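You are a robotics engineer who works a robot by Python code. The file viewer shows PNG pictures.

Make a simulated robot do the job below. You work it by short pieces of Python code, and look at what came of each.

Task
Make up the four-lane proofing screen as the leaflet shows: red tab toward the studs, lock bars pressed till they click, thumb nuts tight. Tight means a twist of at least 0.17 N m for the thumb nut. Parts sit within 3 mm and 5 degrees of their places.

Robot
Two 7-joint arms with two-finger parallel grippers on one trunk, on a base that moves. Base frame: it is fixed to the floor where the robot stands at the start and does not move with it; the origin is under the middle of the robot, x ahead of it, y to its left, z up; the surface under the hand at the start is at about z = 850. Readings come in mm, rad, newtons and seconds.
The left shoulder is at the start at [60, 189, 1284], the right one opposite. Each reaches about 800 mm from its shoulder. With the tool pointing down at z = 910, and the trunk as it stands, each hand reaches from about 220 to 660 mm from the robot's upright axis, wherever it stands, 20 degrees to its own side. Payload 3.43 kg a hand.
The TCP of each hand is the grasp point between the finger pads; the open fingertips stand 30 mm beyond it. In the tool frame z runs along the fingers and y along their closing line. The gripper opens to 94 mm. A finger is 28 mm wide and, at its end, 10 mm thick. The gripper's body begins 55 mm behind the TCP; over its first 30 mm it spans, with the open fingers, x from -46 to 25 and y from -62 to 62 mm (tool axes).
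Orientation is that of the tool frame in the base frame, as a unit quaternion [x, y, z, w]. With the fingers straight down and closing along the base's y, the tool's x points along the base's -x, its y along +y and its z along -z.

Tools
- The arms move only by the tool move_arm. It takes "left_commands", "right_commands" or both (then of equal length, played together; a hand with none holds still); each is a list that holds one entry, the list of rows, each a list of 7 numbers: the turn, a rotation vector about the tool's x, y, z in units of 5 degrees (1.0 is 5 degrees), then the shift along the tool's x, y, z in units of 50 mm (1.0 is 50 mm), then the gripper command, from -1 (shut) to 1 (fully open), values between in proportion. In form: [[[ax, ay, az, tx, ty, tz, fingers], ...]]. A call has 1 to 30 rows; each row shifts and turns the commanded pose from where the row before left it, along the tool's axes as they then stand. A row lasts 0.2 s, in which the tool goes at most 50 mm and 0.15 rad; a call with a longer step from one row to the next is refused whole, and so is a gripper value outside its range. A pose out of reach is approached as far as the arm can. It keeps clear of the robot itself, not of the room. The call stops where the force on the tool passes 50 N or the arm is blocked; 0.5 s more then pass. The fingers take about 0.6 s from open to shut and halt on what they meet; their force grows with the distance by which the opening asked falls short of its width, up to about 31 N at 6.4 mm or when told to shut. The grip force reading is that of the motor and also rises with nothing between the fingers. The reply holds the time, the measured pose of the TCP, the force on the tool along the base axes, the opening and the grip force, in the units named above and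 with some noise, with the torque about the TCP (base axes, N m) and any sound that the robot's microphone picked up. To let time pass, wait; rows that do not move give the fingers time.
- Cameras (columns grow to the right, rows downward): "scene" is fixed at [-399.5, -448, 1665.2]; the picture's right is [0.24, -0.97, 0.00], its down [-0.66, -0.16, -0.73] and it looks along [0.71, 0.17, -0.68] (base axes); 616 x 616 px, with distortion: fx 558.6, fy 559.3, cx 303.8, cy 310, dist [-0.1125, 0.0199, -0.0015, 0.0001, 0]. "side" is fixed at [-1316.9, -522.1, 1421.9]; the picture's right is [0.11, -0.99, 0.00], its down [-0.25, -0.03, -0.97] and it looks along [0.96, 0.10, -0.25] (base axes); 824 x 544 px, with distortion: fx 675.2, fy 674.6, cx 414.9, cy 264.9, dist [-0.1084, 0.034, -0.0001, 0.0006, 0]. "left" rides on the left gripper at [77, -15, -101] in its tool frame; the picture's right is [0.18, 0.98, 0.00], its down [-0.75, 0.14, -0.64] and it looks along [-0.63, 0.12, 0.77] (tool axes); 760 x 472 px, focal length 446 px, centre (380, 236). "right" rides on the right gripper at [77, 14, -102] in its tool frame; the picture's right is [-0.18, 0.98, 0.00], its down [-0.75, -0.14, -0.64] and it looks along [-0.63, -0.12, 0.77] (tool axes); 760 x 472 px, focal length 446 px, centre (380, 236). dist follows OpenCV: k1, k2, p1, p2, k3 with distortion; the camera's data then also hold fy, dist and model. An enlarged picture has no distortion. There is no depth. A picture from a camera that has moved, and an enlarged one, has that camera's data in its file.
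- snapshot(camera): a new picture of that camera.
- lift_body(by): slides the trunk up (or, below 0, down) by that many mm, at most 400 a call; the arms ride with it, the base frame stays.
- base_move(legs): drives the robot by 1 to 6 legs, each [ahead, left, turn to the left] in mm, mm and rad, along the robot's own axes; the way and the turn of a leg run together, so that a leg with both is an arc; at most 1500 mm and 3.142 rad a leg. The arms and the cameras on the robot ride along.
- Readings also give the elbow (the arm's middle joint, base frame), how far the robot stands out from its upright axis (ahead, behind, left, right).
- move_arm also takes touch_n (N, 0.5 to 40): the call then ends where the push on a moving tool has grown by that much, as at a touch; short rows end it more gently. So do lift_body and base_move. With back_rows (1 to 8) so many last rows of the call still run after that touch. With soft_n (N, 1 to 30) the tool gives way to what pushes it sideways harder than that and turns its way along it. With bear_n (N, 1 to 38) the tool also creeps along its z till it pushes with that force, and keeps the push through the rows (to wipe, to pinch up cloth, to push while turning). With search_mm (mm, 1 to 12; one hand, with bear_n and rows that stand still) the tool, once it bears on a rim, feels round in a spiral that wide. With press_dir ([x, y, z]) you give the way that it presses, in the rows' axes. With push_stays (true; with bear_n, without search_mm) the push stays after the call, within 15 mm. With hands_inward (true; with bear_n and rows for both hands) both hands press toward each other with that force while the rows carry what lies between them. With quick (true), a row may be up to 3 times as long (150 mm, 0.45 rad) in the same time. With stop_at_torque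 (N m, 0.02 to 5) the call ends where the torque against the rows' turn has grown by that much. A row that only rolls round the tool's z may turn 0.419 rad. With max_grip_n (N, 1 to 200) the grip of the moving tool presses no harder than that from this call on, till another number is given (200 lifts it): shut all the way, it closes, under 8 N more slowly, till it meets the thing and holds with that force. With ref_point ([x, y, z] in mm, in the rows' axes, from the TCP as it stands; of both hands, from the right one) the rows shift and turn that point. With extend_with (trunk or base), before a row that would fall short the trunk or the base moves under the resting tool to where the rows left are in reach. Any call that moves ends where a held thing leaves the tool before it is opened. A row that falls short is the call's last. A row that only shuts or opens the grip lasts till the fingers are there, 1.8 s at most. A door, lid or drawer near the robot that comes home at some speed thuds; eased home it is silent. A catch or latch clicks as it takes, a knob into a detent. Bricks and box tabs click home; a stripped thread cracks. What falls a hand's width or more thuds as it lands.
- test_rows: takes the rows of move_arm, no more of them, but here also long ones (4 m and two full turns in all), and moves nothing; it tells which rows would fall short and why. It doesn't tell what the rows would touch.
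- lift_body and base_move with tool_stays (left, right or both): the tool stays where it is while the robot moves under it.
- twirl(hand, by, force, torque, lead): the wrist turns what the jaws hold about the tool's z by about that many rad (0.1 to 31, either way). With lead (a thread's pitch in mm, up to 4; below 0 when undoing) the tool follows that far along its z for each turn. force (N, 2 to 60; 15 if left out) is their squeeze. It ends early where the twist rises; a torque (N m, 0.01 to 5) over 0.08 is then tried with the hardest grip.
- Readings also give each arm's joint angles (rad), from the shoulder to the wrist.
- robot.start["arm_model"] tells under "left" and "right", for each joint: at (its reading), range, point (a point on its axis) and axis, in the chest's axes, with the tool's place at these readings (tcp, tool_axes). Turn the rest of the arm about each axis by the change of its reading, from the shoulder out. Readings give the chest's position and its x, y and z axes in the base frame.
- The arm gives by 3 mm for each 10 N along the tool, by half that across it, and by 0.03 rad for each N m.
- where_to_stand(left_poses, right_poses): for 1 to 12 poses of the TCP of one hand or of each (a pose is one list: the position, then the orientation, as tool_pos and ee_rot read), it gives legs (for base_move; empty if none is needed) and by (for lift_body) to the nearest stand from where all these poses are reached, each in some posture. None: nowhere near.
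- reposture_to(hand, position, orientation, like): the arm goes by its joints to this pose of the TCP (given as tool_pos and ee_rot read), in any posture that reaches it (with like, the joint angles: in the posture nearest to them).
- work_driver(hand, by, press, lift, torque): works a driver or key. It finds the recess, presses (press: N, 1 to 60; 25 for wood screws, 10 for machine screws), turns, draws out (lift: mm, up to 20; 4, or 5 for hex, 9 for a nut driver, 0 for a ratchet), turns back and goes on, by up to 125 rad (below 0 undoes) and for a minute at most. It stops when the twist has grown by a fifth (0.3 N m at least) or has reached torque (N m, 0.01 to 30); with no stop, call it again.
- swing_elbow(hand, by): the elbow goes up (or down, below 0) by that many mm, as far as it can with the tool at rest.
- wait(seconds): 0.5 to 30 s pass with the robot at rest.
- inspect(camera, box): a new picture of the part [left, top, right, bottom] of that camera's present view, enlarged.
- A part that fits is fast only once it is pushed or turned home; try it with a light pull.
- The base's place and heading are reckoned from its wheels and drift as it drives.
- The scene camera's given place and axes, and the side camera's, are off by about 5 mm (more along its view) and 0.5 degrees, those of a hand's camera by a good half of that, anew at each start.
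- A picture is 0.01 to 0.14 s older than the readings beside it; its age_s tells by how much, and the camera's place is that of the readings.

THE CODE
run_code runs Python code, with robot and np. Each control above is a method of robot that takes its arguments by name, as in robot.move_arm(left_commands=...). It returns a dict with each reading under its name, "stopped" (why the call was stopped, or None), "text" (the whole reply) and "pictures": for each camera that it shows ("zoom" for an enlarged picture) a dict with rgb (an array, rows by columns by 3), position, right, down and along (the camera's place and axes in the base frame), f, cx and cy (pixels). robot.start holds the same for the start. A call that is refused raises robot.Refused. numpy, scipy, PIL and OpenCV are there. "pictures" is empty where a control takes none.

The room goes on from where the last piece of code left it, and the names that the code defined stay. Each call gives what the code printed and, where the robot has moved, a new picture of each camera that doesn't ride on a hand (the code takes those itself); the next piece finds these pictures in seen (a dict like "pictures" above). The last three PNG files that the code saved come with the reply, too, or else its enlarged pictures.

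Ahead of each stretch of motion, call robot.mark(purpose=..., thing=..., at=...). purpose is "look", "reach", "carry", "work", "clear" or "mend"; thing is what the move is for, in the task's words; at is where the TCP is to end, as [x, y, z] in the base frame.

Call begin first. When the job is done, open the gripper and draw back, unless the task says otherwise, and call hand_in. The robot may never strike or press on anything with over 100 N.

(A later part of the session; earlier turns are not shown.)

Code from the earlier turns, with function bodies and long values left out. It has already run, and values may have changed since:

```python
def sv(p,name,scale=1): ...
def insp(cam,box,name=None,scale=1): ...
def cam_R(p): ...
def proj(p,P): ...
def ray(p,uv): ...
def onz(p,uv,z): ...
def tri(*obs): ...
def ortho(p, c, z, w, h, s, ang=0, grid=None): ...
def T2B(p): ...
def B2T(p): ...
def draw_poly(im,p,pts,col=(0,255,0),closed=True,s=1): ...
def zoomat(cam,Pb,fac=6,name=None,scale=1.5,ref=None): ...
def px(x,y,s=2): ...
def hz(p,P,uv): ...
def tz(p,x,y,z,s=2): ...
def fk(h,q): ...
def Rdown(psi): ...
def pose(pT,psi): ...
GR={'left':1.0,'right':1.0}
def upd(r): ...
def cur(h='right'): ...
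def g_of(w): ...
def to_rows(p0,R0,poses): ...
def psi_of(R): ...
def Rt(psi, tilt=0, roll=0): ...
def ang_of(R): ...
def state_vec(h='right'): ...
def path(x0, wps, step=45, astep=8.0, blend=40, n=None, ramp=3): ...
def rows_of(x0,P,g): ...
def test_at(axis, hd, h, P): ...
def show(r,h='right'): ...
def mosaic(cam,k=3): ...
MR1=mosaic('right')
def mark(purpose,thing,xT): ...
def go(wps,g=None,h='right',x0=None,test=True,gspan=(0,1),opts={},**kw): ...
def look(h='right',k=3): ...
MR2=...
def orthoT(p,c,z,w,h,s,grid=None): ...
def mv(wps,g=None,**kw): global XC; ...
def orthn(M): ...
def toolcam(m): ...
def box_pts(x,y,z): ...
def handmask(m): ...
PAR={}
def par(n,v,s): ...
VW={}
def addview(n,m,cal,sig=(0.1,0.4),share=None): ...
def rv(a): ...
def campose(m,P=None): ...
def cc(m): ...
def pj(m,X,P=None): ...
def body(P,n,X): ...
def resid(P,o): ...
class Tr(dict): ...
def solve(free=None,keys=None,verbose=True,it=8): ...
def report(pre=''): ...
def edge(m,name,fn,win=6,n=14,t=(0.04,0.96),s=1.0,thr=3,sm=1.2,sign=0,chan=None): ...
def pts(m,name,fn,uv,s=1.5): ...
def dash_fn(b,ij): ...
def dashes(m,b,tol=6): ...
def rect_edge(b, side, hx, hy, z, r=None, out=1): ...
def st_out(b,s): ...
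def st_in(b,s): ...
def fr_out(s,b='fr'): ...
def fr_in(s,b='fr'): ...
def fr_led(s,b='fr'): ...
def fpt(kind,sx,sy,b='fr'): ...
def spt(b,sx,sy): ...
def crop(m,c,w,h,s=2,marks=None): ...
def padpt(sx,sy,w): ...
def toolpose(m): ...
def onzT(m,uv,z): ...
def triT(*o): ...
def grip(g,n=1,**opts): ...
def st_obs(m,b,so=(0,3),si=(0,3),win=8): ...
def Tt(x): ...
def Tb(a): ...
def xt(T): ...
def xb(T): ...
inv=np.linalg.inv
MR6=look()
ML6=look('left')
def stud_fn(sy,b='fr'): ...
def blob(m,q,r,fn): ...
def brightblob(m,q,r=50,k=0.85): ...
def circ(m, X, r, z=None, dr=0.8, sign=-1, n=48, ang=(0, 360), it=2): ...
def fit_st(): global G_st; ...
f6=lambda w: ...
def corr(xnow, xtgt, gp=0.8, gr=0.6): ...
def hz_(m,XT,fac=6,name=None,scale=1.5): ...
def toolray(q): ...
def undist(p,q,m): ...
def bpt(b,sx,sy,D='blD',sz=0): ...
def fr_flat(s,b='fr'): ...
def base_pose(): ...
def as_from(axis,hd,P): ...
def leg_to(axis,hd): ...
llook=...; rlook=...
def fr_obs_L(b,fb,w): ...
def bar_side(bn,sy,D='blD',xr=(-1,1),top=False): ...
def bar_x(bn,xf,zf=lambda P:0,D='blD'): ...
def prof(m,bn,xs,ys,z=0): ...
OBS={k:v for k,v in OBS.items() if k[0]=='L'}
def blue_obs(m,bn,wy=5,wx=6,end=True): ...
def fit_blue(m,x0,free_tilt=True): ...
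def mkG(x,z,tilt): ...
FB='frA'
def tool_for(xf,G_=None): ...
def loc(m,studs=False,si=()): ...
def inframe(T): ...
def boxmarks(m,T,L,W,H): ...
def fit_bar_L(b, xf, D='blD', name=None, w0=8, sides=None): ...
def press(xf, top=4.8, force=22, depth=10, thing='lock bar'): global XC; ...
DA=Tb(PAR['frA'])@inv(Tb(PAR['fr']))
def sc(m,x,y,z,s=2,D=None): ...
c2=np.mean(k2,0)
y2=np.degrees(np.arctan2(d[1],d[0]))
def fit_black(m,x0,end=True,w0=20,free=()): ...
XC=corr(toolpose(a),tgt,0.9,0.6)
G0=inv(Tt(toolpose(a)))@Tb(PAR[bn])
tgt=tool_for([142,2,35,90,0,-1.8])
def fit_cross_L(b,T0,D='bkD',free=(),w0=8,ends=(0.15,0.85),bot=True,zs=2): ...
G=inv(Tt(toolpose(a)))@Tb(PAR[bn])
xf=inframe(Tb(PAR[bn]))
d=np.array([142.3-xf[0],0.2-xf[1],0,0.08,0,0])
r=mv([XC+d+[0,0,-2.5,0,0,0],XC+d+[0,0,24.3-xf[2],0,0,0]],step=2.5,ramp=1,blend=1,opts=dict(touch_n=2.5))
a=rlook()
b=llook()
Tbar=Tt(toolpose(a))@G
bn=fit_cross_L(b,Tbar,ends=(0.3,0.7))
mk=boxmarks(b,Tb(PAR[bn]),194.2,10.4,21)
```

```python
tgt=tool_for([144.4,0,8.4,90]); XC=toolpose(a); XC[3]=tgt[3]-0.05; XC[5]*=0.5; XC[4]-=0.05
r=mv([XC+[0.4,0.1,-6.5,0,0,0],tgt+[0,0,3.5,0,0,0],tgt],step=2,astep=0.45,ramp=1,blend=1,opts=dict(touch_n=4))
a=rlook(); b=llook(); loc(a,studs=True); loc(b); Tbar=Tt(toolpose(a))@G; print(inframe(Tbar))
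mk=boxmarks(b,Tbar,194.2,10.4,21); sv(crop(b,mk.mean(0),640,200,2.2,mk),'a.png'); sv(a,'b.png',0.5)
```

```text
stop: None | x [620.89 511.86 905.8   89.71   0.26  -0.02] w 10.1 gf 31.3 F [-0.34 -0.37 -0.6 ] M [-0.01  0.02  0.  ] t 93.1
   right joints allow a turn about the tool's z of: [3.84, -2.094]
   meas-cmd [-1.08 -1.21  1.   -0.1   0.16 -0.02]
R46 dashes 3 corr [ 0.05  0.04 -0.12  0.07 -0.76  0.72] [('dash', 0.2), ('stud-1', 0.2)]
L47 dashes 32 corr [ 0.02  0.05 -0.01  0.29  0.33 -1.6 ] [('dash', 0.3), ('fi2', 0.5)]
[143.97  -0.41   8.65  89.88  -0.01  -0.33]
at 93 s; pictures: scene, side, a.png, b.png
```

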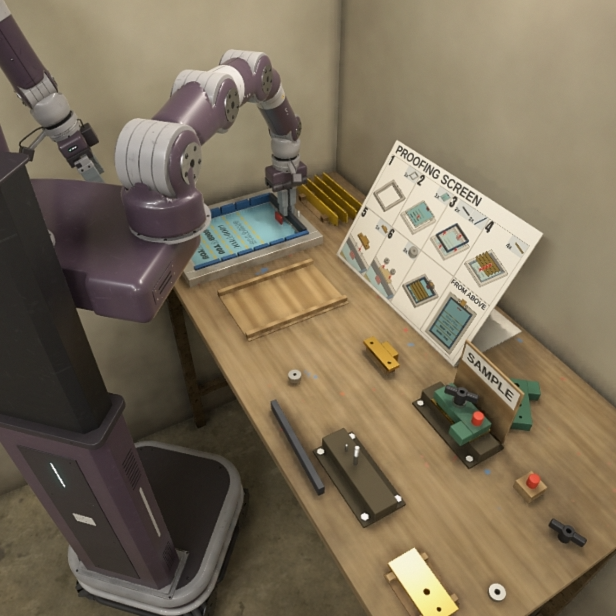

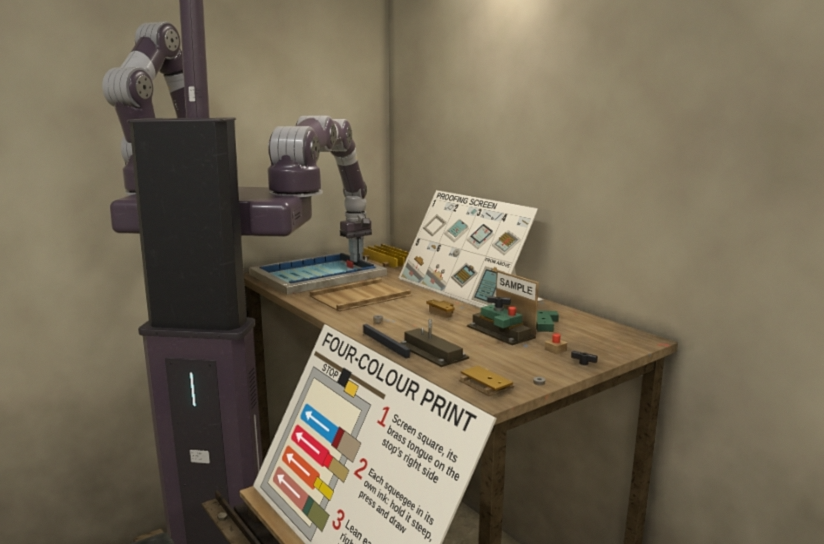

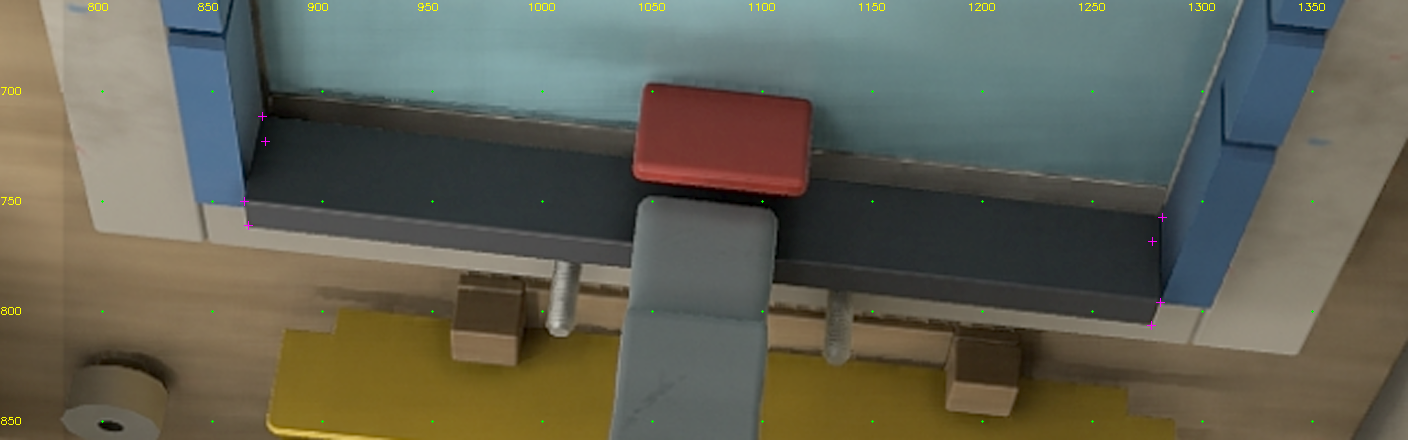

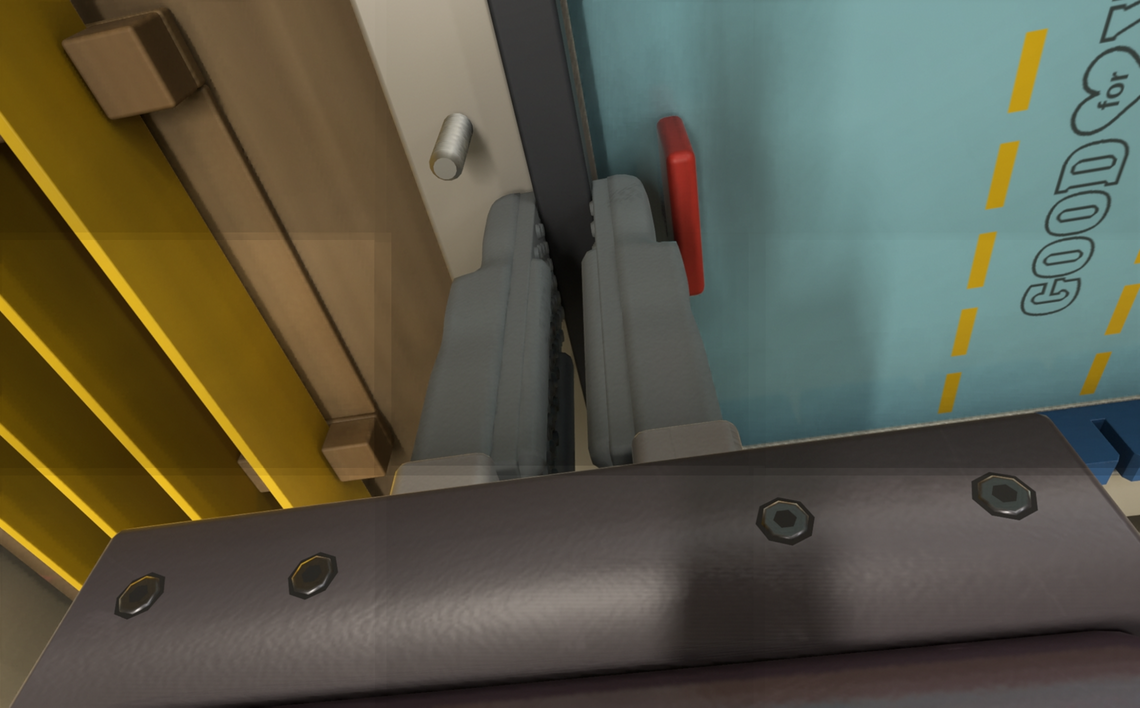

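```python
XC=toolpose(a); x1=XC+[0.6,0.2,-0.7,0,0,0]
r=show(robot.move_arm(right_commands=[rows_of(XC,[x1,x1,x1],[-1,-1,g_of(14.5)])])); GR['right']=g_of(14.5); XC=x1
b=llook(); loc(b); T0=Tb(PAR[FB])@Tb([144.5,0,4.8,90]); mk=boxmarks(b,T0,194.2,10.4,21); c0=crop(b,mk.mean(0),640,160,2.2,mk)
bn=fit_cross_L(b,T0,ends=(0.3,0.7),w0=4); xf=inframe(Tb(PAR[bn]))
if abs(xf[2]-4.8)<1.3:
    r=press(None,top=5.3,depth=11,thing='first black lock bar')
    a=rlook(); loc(a,studs=True); XC=toolpose(a); print(XC, XC[2]-30-PAR[FB][2])
    b=llook(); loc(b); T0=Tb(PAR[FB])@Tb([144.5,0,3.6,90]); mk=boxmarks(b,T0,194.2,10.4,21); c0=np.vstack([c0,crop(b,mk.mean(0),640,160,2.2,mk)])
sv(c0,'a.png')
```

```text
stop: None | x [622.28 512.48 904.4   89.71   0.26  -0.02] w 14.0 gf 0.1 F [0.35 0.22 0.  ] M [0.01 0.   0.02] t 94.2
   right joints allow a turn about the tool's z of: [3.84, -2.094]
L48 dashes 32 corr [ 0.26  0.08  0.    0.51 -1.23 -1.38] [('dash', 0.4), ('fi2', 0.8)]
[('bot1', 7, 0.1), ('top1', 8, 0.2), ('end1', 3, 1.3), ('bot-1', 5, 0.2), ('top-1', 8, 0.1), ('end-1', 3, 1.2)]
L: bar in frame [144.11   0.11   5.74  90.01   0.04   0.03]
stop: None | x [622.43 512.48 912.5   89.71   0.19  -0.17] w 0.0 gf 23.8 F [ 0.07  0.07 -0.4 ] M [-0.01 -0.02 -0.02] t 95.6
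   right joints allow a turn about the tool's z of: [3.84, -2.094]
stop: None | x [621.2  513.08 907.8   89.71   0.11   0.04] w 0.0 gf 23.3 F [-2.38 -2.7  21.7 ] M [-0.17  0.07  0.01] t 97.8
   right joints allow a turn about the tool's z of: [3.84, -2.094] / heard: snap
   meas-cmd [-0.93  0.35 10.32  0.02 -0.32  0.04]
R49 dashes 3 corr [ 0.15  0.06 -0.15  0.42 -0.43  2.6 ] [('dash', 1.4), ('stud-1', 0.3)]
[622.14 513.03 906.29  89.61   0.31   0.11] 3.112454835796825
L50 dashes 32 corr [ 0.28  0.02  0.01 -0.62 -0.38  0.26] [('dash', 0.4), ('fi2', 0.8)]
at 98 s; pictures: scene, side, a.png
```

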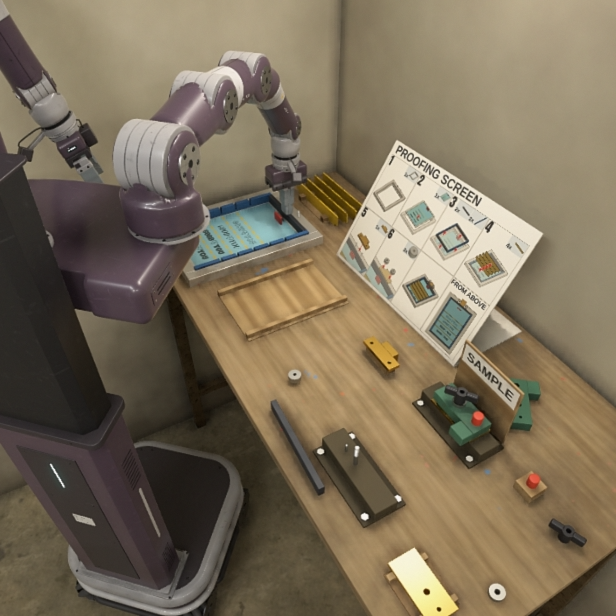

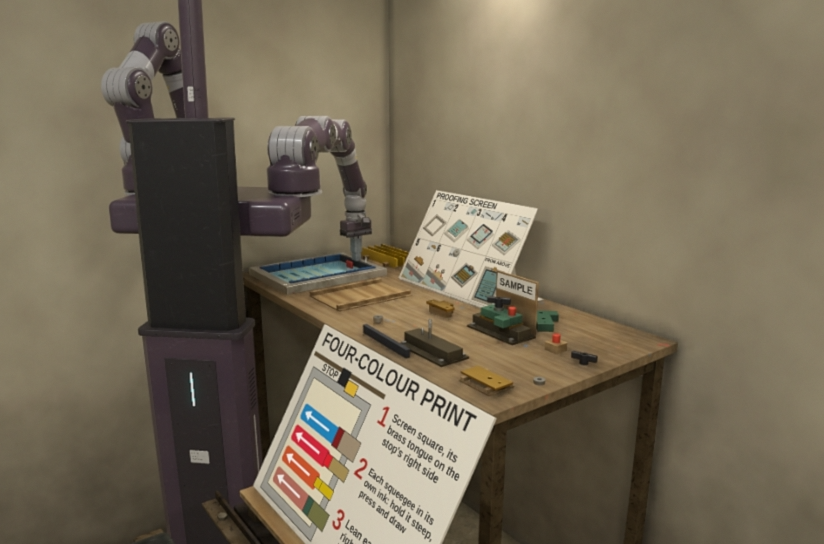

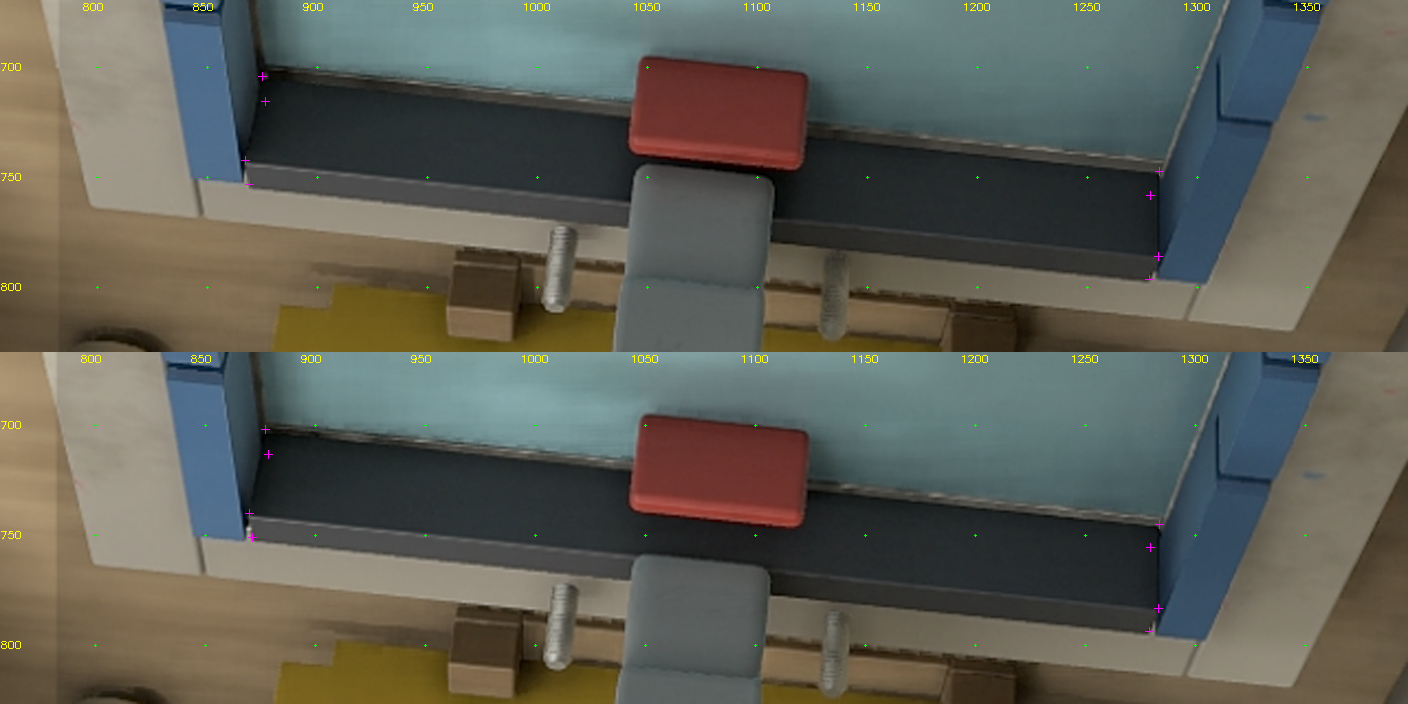

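```python
XC[2]=897.5
mark('reach','second black lock bar',[c2[0],c2[1],895.6])
r=mv([[XC[0],XC[1],965,90],[500,220,985,5],[410,-20,985,-65],[c2[0],c2[1],975,y2],[c2[0],c2[1],942,y2]],g=g_of(32),gspan=(0.15,0.5),blend=50,astep=8.4)
a=rlook(); sv(a,'a.png',0.5)
PAR['bkD'][1]=10.35
bn=fit_black(a,[c2[0],c2[1],871.2,y2]); print(toolpose(a))
```

```text
stop: None | x [ 311.43 -116.76  945.9   -93.12    0.25   -0.03] w 31.8 gf 0.1 F [-0.13 -0.43  0.8 ] M [ 0.01  0.03 -0.01] t 103.7
   right joints allow a turn about the tool's z of: [5.411, -6.109]
   meas-cmd [ 2.47 -4.6   3.9   0.52  0.25 -0.03]
kR51 [ 308.29 -112.12  871.2   -93.71] +- [0.32 4.99 0.05 0.04]
[('s1', 24, 0.7), ('s-1', 24, 0.2)]
[ 311.16 -115.79  947.37  -93.19    0.26    0.01]
at 104 s; pictures: scene, side, a.png
```

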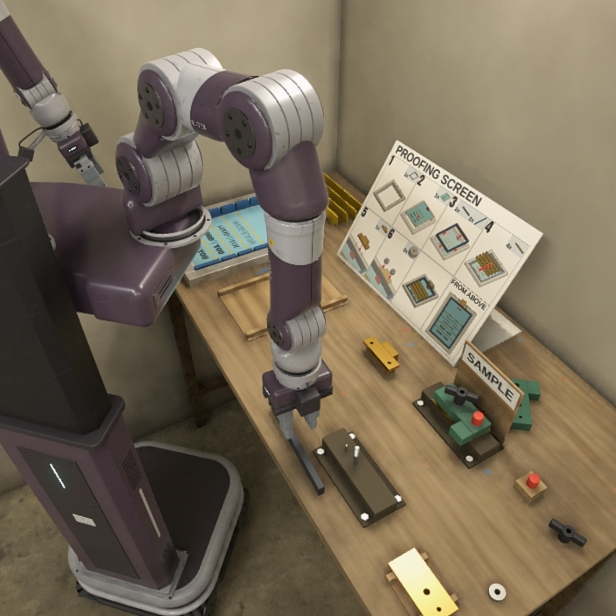

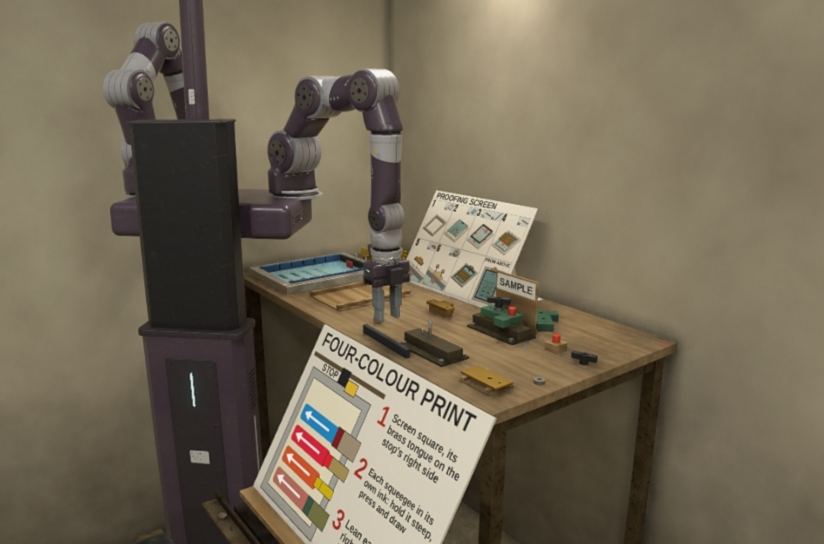

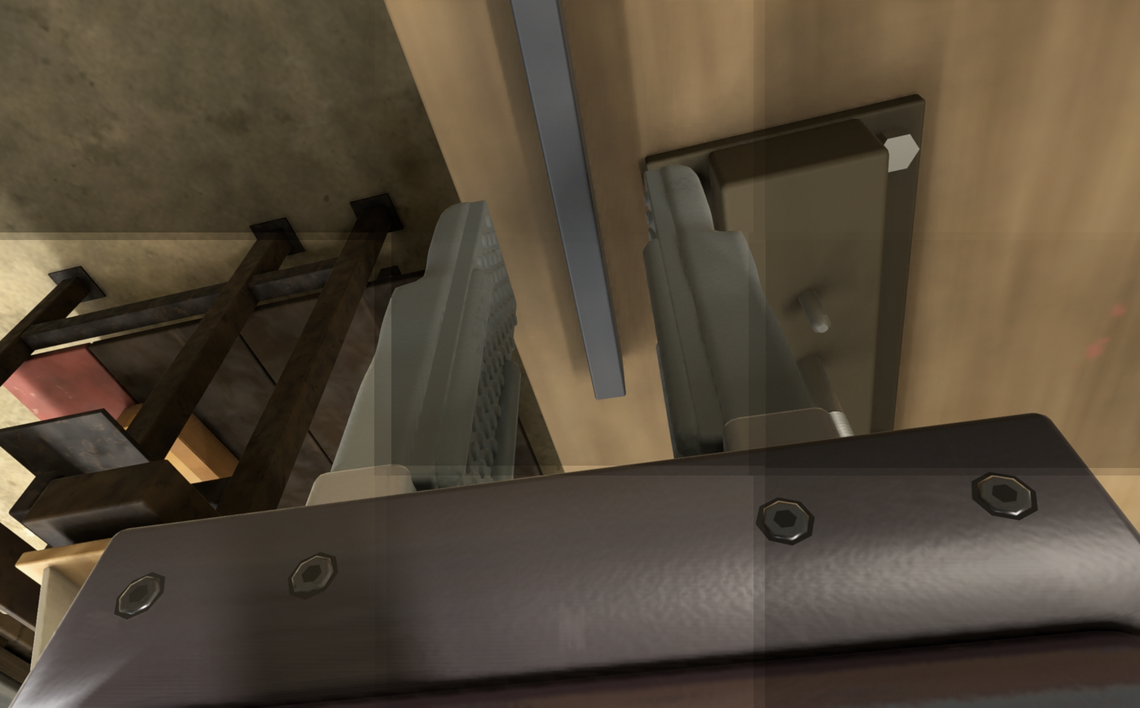

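```python
B=PAR[bn]; e=onzT(a,px(610.5,397.5,.5),871.2); dd=np.array([np.cos(np.radians(B[3])),np.sin(np.radians(B[3]))]); s_=(e[:2]-B[:2])@dd-96.8; print(e,s_)
B[:2]+=dd*s_*0.8
tgt=f6([B[0],B[1],B[2]+24.8,B[3]]); XC=corr(toolpose(a),tgt,0.9,0.7)
r=mv([tgt+[0,0,12,0,0,0]],g=g_of(26),step=15,ramp=2)
r=mv([tgt],step=4,ramp=1,opts=dict(touch_n=4))
a=rlook(); bn=fit_black(a,B.copy(),end=False); G0=inv(Tt(toolpose(a)))@Tb(PAR[bn]); print(G0[:3,3],toolpose(a))
assert r['stopped'] is None and abs(G0[1,3])<2.5 and 22.5<G0[2,3]<26.3 and any(bn+'s' in k for k in OBS)
r=grip(-1); assert 8.5<r['right_width']<12
G=mkG(G0[0,3],G0[2,3]-0.5,toolpose(a)[4])
tgt=tool_for([-141.5,1,36,90,0,-1.8]); print(tgt)
mark('carry','second black lock bar',tool_for([-144,0,7,90]))
r=mv([[XC[0],XC[1],985,XC[3]],[440,30,990,-40],[460,280,985,35],tgt+[0,0,40,0,0,0],tgt],blend=50,astep=8.4)
a=rlook(); b=llook(); loc(a); loc(b); Tbar=Tt(toolpose(a))@G; print(toolpose(a),inframe(Tbar))
bn=fit_cross_L(b,Tbar,ends=(0.3,0.7),w0=10)
mk=boxmarks(b,Tb(PAR[bn]),194.2,10.4,21); sv(crop(b,mk.mean(0),1000,400,1.5,mk),'a.png'); sv(a,'b.png',0.4)
```

```text
[ 302.48 -207.84  871.2 ] -0.9010586036451116
stop: None | x [ 312.08 -111.08  906.8   -93.48   -0.04    0.11] w 26.1 gf 0.0 F [-0.06 -0.36 -0.5 ] M [ 0.01  0.01 -0.01] t 105.0
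   right joints allow a turn about the tool's z of: [5.411, -6.109]
   meas-cmd [ 3.74  0.32 -1.2   0.22 -0.04  0.11]
stop: None | x [ 311.05 -109.99  894.4   -93.48    0.07    0.15] w 26.1 gf 0.1 F [ 0.14  0.   -0.1 ] M [0.01 0.01 0.02] t 106.9
   right joints allow a turn about the tool's z of: [5.411, -6.109]
   meas-cmd [ 2.72  1.42 -1.6   0.22  0.07  0.15]
kR52 [ 309.17 -111.45  871.18  -93.71] +- [0.32 4.99 0.05 0.04]
[('s1', 24, 1.4), ('s-1', 24, 0.4)]
[-1.   -0.45 24.57] [ 309.77 -110.46  895.75  -93.67    0.06    0.2 ]
stop: None | x [ 311.05 -109.99  894.3   -93.48    0.07    0.15] w 10.0 gf 31.1 F [-0.03  0.85  0.  ] M [0.01 0.03 0.03] t 107.5
   right joints allow a turn about the tool's z of: [5.411, -6.109]
[336.1  513.85 933.2   89.81   1.86  -0.  ]
stop: None | x [336.83 515.32 929.9   89.45   1.68  -0.21] w 10.0 gf 31.2 F [-0.05 -0.64 -0.5 ] M [ 0.01  0.01 -0.01] t 113.7
   right joints allow a turn about the tool's z of: [3.316, -2.618]
   meas-cmd [ 0.73  1.46 -3.3  -0.36 -0.18 -0.21]
R53 dashes 16 corr [-0.03 -0.06  0.05 -0.15  0.27  0.47] [('dash', 0.3)]
L54 dashes 13 corr [ 0.34  0.1   0.07 -1.06 -0.89 -0.88] [('dash', 0.7), ('fi2', 0.7)]
[338.93 516.01 929.81  89.47   1.74  -0.09] [-138.71    3.11   32.6    89.66    0.09   -1.68]
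[('bot1', 8, 0.7), ('top1', 8, 0.6), ('end1', 4, 0.5), ('bot-1', 8, 0.6), ('top-1', 8, 0.7), ('end-1', 4, 0.9)]
L: bar in frame [-139.83    3.81   32.82   89.67    0.36   -1.62]
at 114 s; pictures: scene, side, a.png, b.png
```

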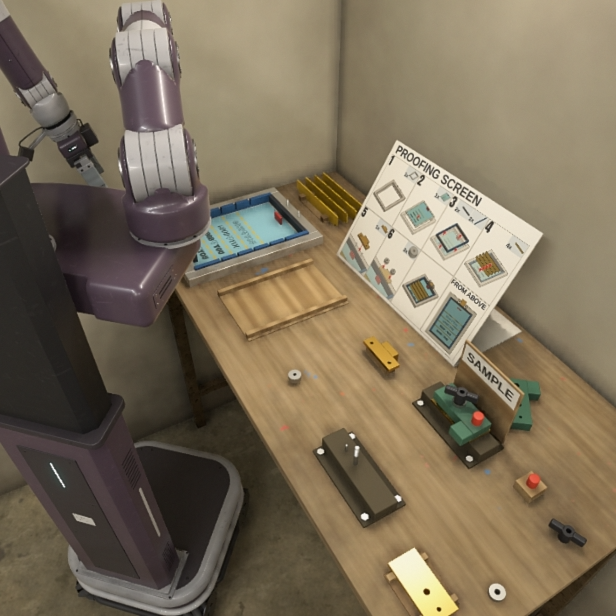

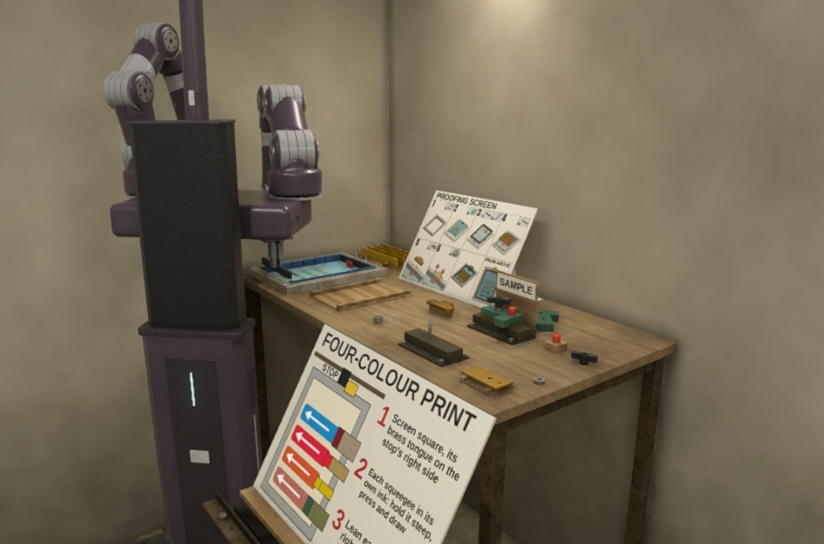

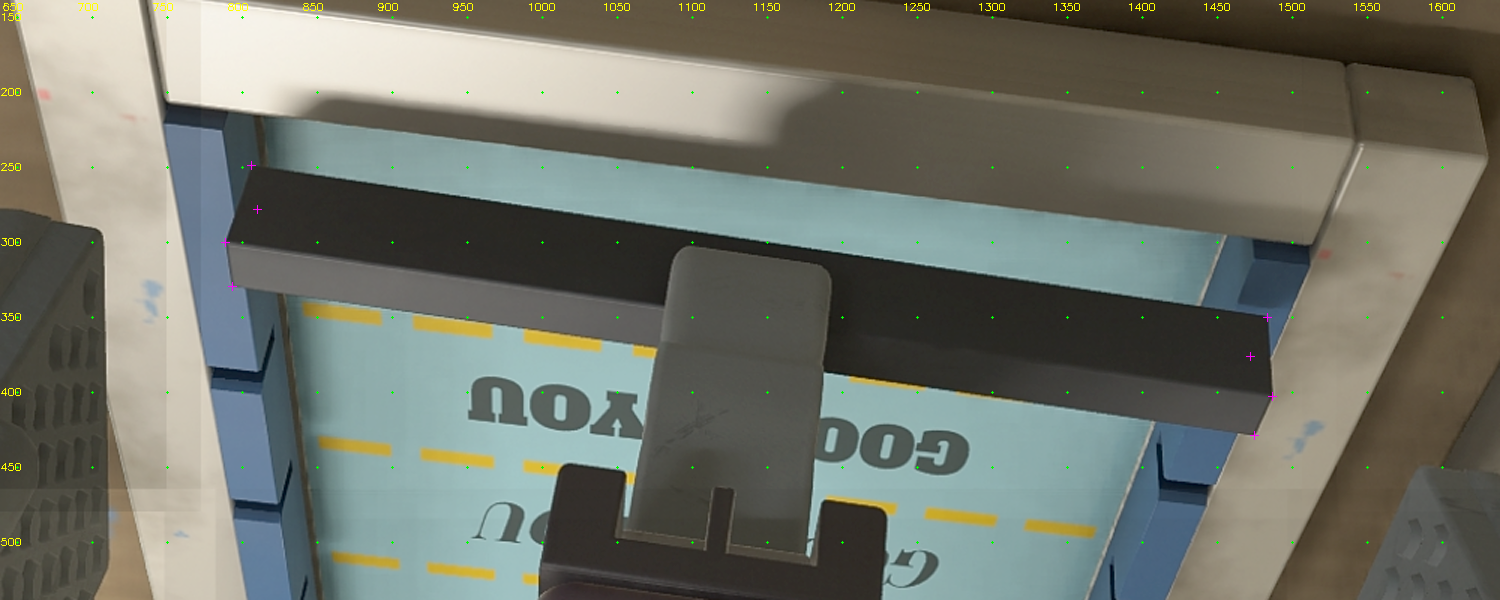

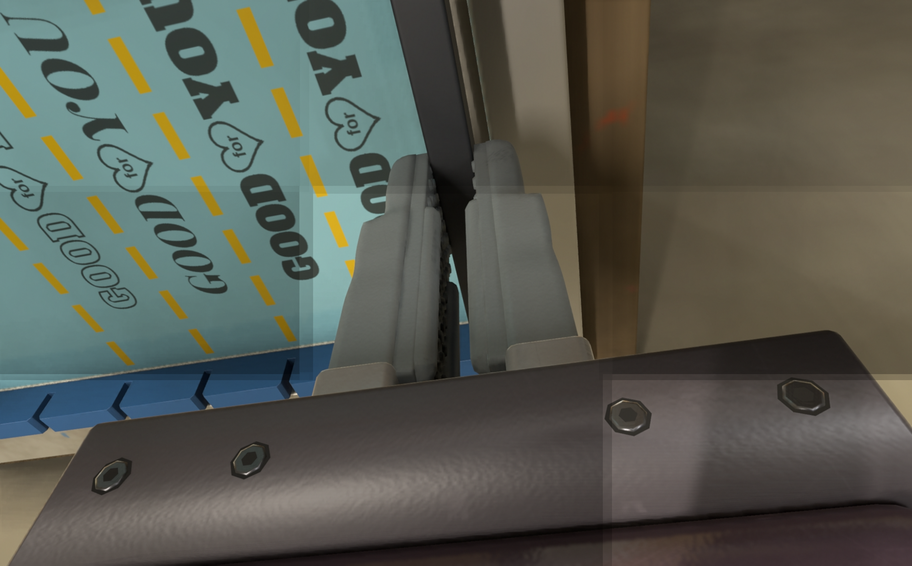

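```python
G[0,3]-=0.7; G[2,3]=24.5
xf=inframe(Tt(toolpose(a))@G); print(xf); d=np.array([-141.3-xf[0],0.2-xf[1],0,0.2,0,0])
r=mv([XC+d+[0,0,-2.5,0,0,0],XC+d+[0,0,24.3-xf[2],0,0,0]],step=2.5,ramp=1,blend=1,opts=dict(touch_n=2.5))
a=rlook(); loc(a); xf=inframe(Tt(toolpose(a))@G); print(xf)
assert r['stopped'] is None and -1.6<xf[1]<1.5
tgt=tool_for([-143.9,0,7.2,90]); XC=toolpose(a); XC[3]=tgt[3]+0.6*(XC[3]-tgt[3]); XC[5]*=0.5
dy=min(0,-0.6-xf[1])
r=mv([XC+[-0.2,dy,-1,0,0,0],XC+[-0.6,dy,-6.5,0,0,0],tgt+[0,0,3.5,0,0,0],tgt],step=2,astep=0.45,ramp=1,blend=1,opts=dict(touch_n=4))
a=rlook(); b=llook(); loc(a); loc(b); Tbar=Tt(toolpose(a))@G; print(inframe(Tbar))
mk=boxmarks(b,Tbar,194.2,10.4,21); sv(crop(b,mk.mean(0),1000,300,1.5,mk),'a.png'); sv(a,'b.png',0.4)
```

```text
[-138.7     3.82   32.2    89.66    0.09   -1.68]
stop: None | x [336.54 511.49 920.9   89.96   1.53  -0.14] w 10.0 gf 31.0 F [-0.49 -0.23 -0.5 ] M [0.01 0.01 0.01] t 115.1
   right joints allow a turn about the tool's z of: [3.316, -2.618]
   meas-cmd [ 3.04  1.26 -4.41 -0.05 -0.33 -0.14]
R55 dashes 14 corr [-0.06 -0.09 -0.01 -0.08 -1.03  1.16] [('dash', 0.3)]
[-139.82   -0.37   23.29   90.15    0.1    -1.52]
stop: None | x [333.4  512.37 905.3   89.82   0.26  -0.02] w 10.0 gf 31.1 F [ 1.95 -0.99  0.1 ] M [ 0.02 -0.1  -0.03] t 117.2
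   right joints allow a turn about the tool's z of: [3.316, -2.618]
   meas-cmd [-0.3  -0.55  0.43  0.01  0.19 -0.02]
R56 dashes 9 corr [-0.03 -0.04  0.01 -0.87 -0.88  1.03] [('dash', 0.2)]
L57 dashes 13 corr [ 0.33  0.06  0.04 -1.52 -0.81 -0.46] [('dash', 0.6), ('fi2', 0.6)]
[-143.07    0.73    7.54   90.      0.06   -0.27]
at 117 s; pictures: scene, side, a.png, b.png
```

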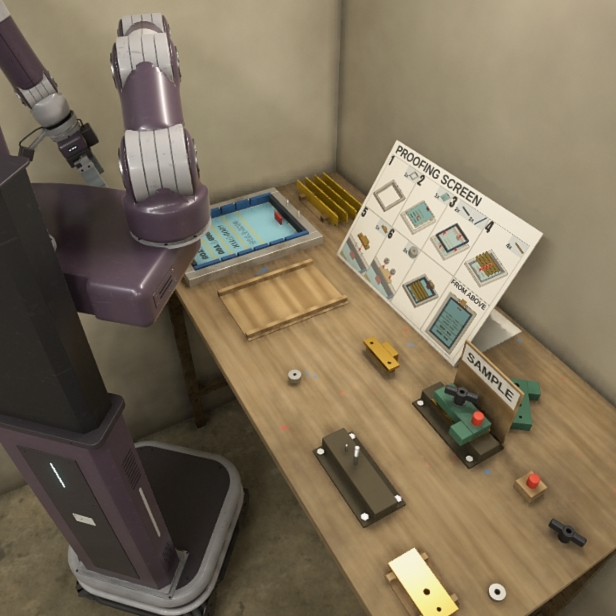

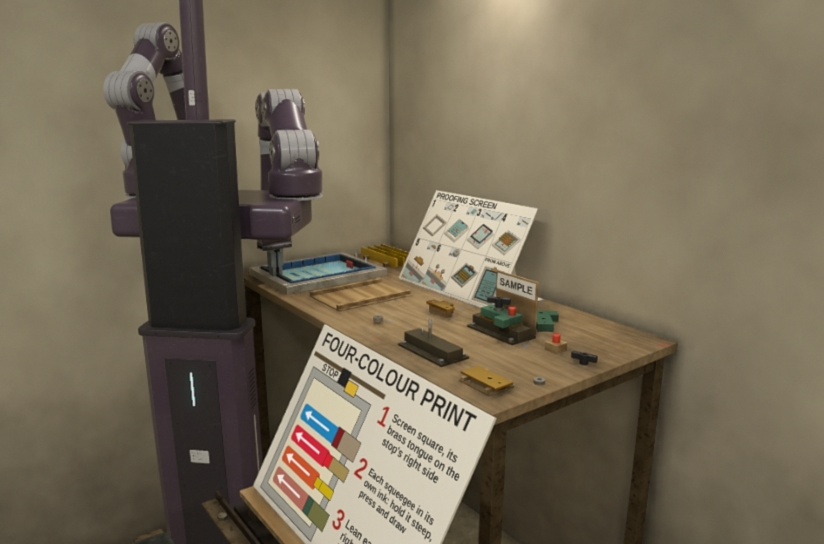

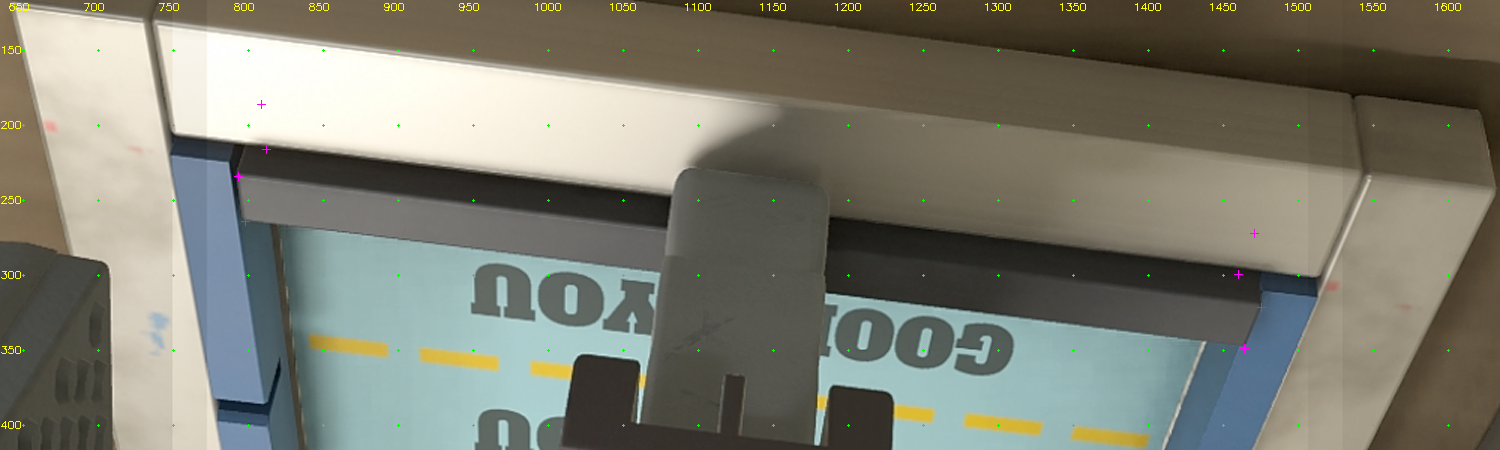

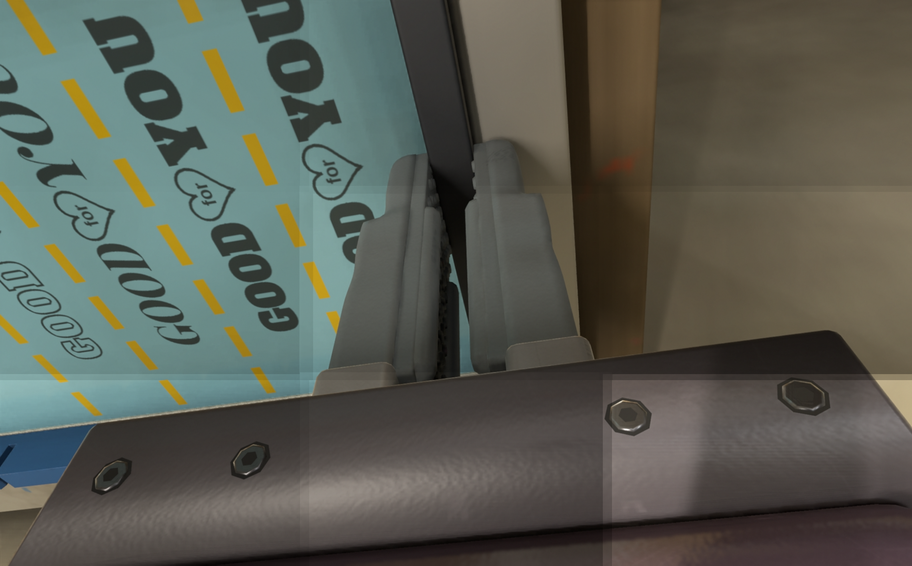

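```python
XC=toolpose(a); x1=XC+[0,-0.3,-0.6,0,0,0]
r=show(robot.move_arm(right_commands=[rows_of(XC,[x1,x1],[-1,g_of(14.5)])])); GR['right']=g_of(14.5); XC=x1
b=llook(); loc(b); T0=Tb(PAR[FB])@Tb([-143.5,0.4,5.2,90]); mk=boxmarks(b,T0,194.2,10.4,21); c0=crop(b,mk.mean(0),900,240,1.5,mk)
bn=fit_cross_L(b,T0,ends=(0.02,0.15),w0=6,bot=False); xf=inframe(Tb(PAR[bn]))
if abs(xf[2]-4.8)<1.4:
    r=press(None,top=5.3,depth=12,thing='second black lock bar')
    a=rlook(); loc(a); print(toolpose(a), toolpose(a)[2]-30-PAR[FB][2])
    b=llook(); loc(b); T0=Tb(PAR[FB])@Tb([-143.5,0,3.6,90]); mk=boxmarks(b,T0,194.2,10.4,21); c0=np.vstack([c0,crop(b,mk.mean(0),900,240,1.5,mk)])
sv(c0,'a.png')
```

```text
stop: None | x [332.27 512.19 905.5   89.82   0.11   0.04] w 14.2 gf 0.3 F [-0.29  0.13 -1.  ] M [-0.03  0.03  0.  ] t 117.9
   right joints allow a turn about the tool's z of: [3.316, -2.618]
L58 dashes 13 corr [ 0.34  0.06  0.04 -1.49 -0.84 -0.58] [('dash', 0.6), ('fi2', 0.6)]
[('top1', 8, 0.2), ('end1', 4, 1.1), ('top-1', 8, 0.1)]
L: bar in frame [-143.51    0.8     4.95   90.01    0.01    0.12]
stop: None | x [332.28 511.9  911.7   89.82   0.15  -0.06] w 0.0 gf 23.7 F [-0.4  -0.72 -0.4 ] M [-0.01 -0.04  0.02] t 119.3
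   right joints allow a turn about the tool's z of: [3.316, -2.618]
stop: stopped in row 10 (right hand): the force on the tool changed by as much as was asked; the commanded pose now lies on the row's line, as far along as the tool got | x [332.84 512.06 907.5   89.82   0.11   0.04] w 0.0 gf 23.5 F [0.55 0.59 3.1 ] M [-0.02 -0.02  0.01] t 121.8
   right joints allow a turn about the tool's z of: [3.316, -2.618] / heard: snap / stopped in row 10 (right hand): the force on the tool changed by as much as was asked; the commanded pose now lies on the row's line, as far along as the tool got
   meas-cmd [-1.71 -1.17 11.02  0.01 -0.23  0.1 ]
R59 dashes 9 corr [-0.06 -0.07 -0.   -0.39 -0.15  0.71] [('dash', 0.3)]
[333.62 512.85 907.68  89.78   0.16  -0.04] 4.505406729458741
L60 dashes 13 corr [ 0.37  0.05  0.04 -1.56 -1.11 -0.72] [('dash', 0.7), ('fi2', 0.8)]
at 122 s; pictures: scene, side, a.png
```

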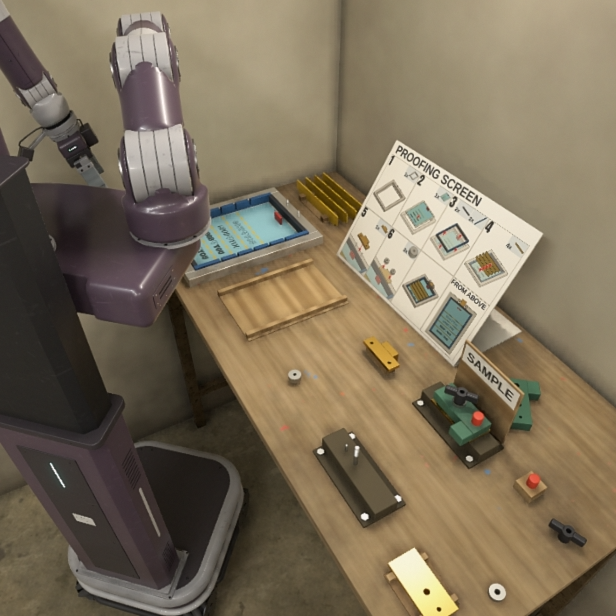

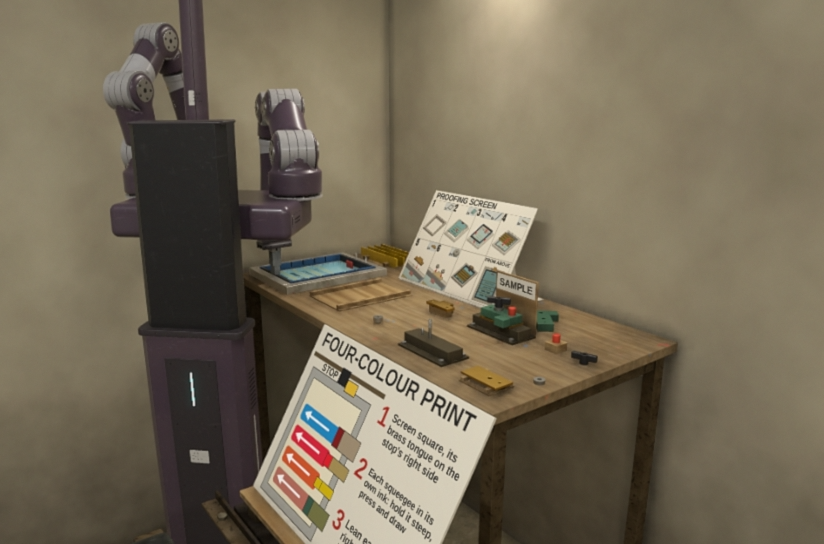

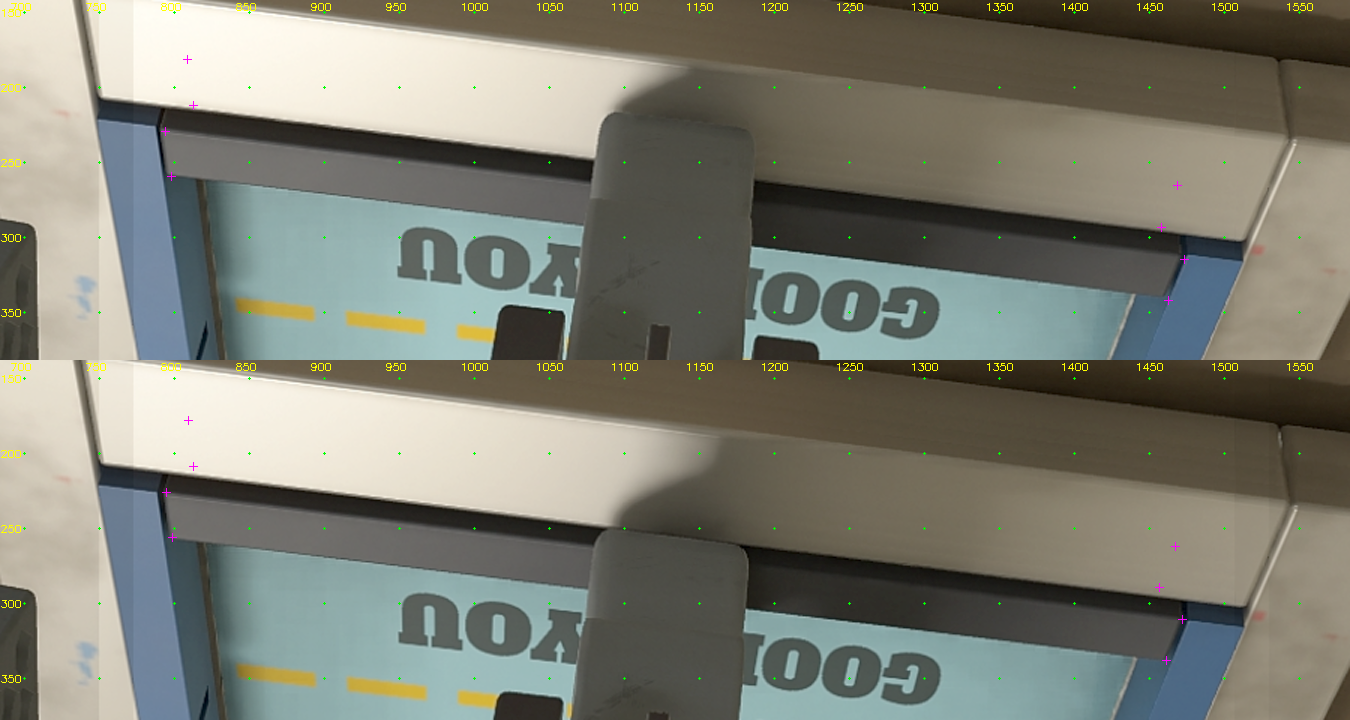

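```python
R42=VW['R42']; L43=VW['L43']; R46=VW['R46']
def uz(m1,q1,m2,q2):
    o1,d1=ray(cc(m1),q1); o2,d2=ray(cc(m2),q2); o1,d1,o2,d2=[B2T(v)[[0,2]] for v in(o1,d1,o2,d2)]
    t=np.linalg.solve(np.c_[d1,-d2],o2-o1); return o1+t[0]*d1
print(uz(R42,px(345,497,.5),L43,(1200,886)),uz(R42,px(268,508,.5),L43,(1200,907)))
zt=uz(R42,px(345,497,.5),L43,(1200,886))[1]
for q in ((345,497),(268,508),(193,518),(121,528),(10,8),(3,187),(3,320),(3,423)): print(onzT(R42,px(*q,.5),zt))
print([onzT(L43,q,zt) for q in ((876,852),(1287,895),(879,875),(1278,916))])
print('nut2',onzT(L43,(804,852),866), 'leaflet corner',(DA@np.r_[triT((MR1,px(563,156,.7)),(MR2,px(180,453,.7)))[0],1])[:3])
print('nut2 tri',(DA@np.r_[triT((MR6,px(1333,556,.6)),(ML6,px(481,513,.6)))[0],1])[:3])
print('leaflet edge',onzT(L43,px(445,513,.6),851))
sv(orthoT(R42,[740,520],zt,220,200,5,10),'a.png')
hz_(L43,[740,340,870],5,'b.png',1.5)
z=zoomat('scene',T2B([760,450,890]),4,'c.png',1.5)
```

```text
[715.9  886.14] [745.57 884.83]
[715.9  608.8  886.14]
[744.27 609.11 886.14]
[772.53 609.03 886.14]
[800.56 609.18 886.14]
[715.05 453.52 886.14]
[743.48 485.39 886.14]
[771.53 518.59 886.14]
[800.62 553.01 886.14]
[array([713.74, 415.49, 886.14]), array([716.34, 632.37, 886.14]), array([742.21, 415.15, 886.14]), array([744.37, 632.8 , 886.14])]
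nut2 [766.17 368.37 866.  ] leaflet corner [653.83 319.78 853.42]
nut2 tri [768.84 367.91 864.73]
leaflet edge [811.95 323.71 851.  ]
at 122 s; pictures: a.png, b.png, c.png
```

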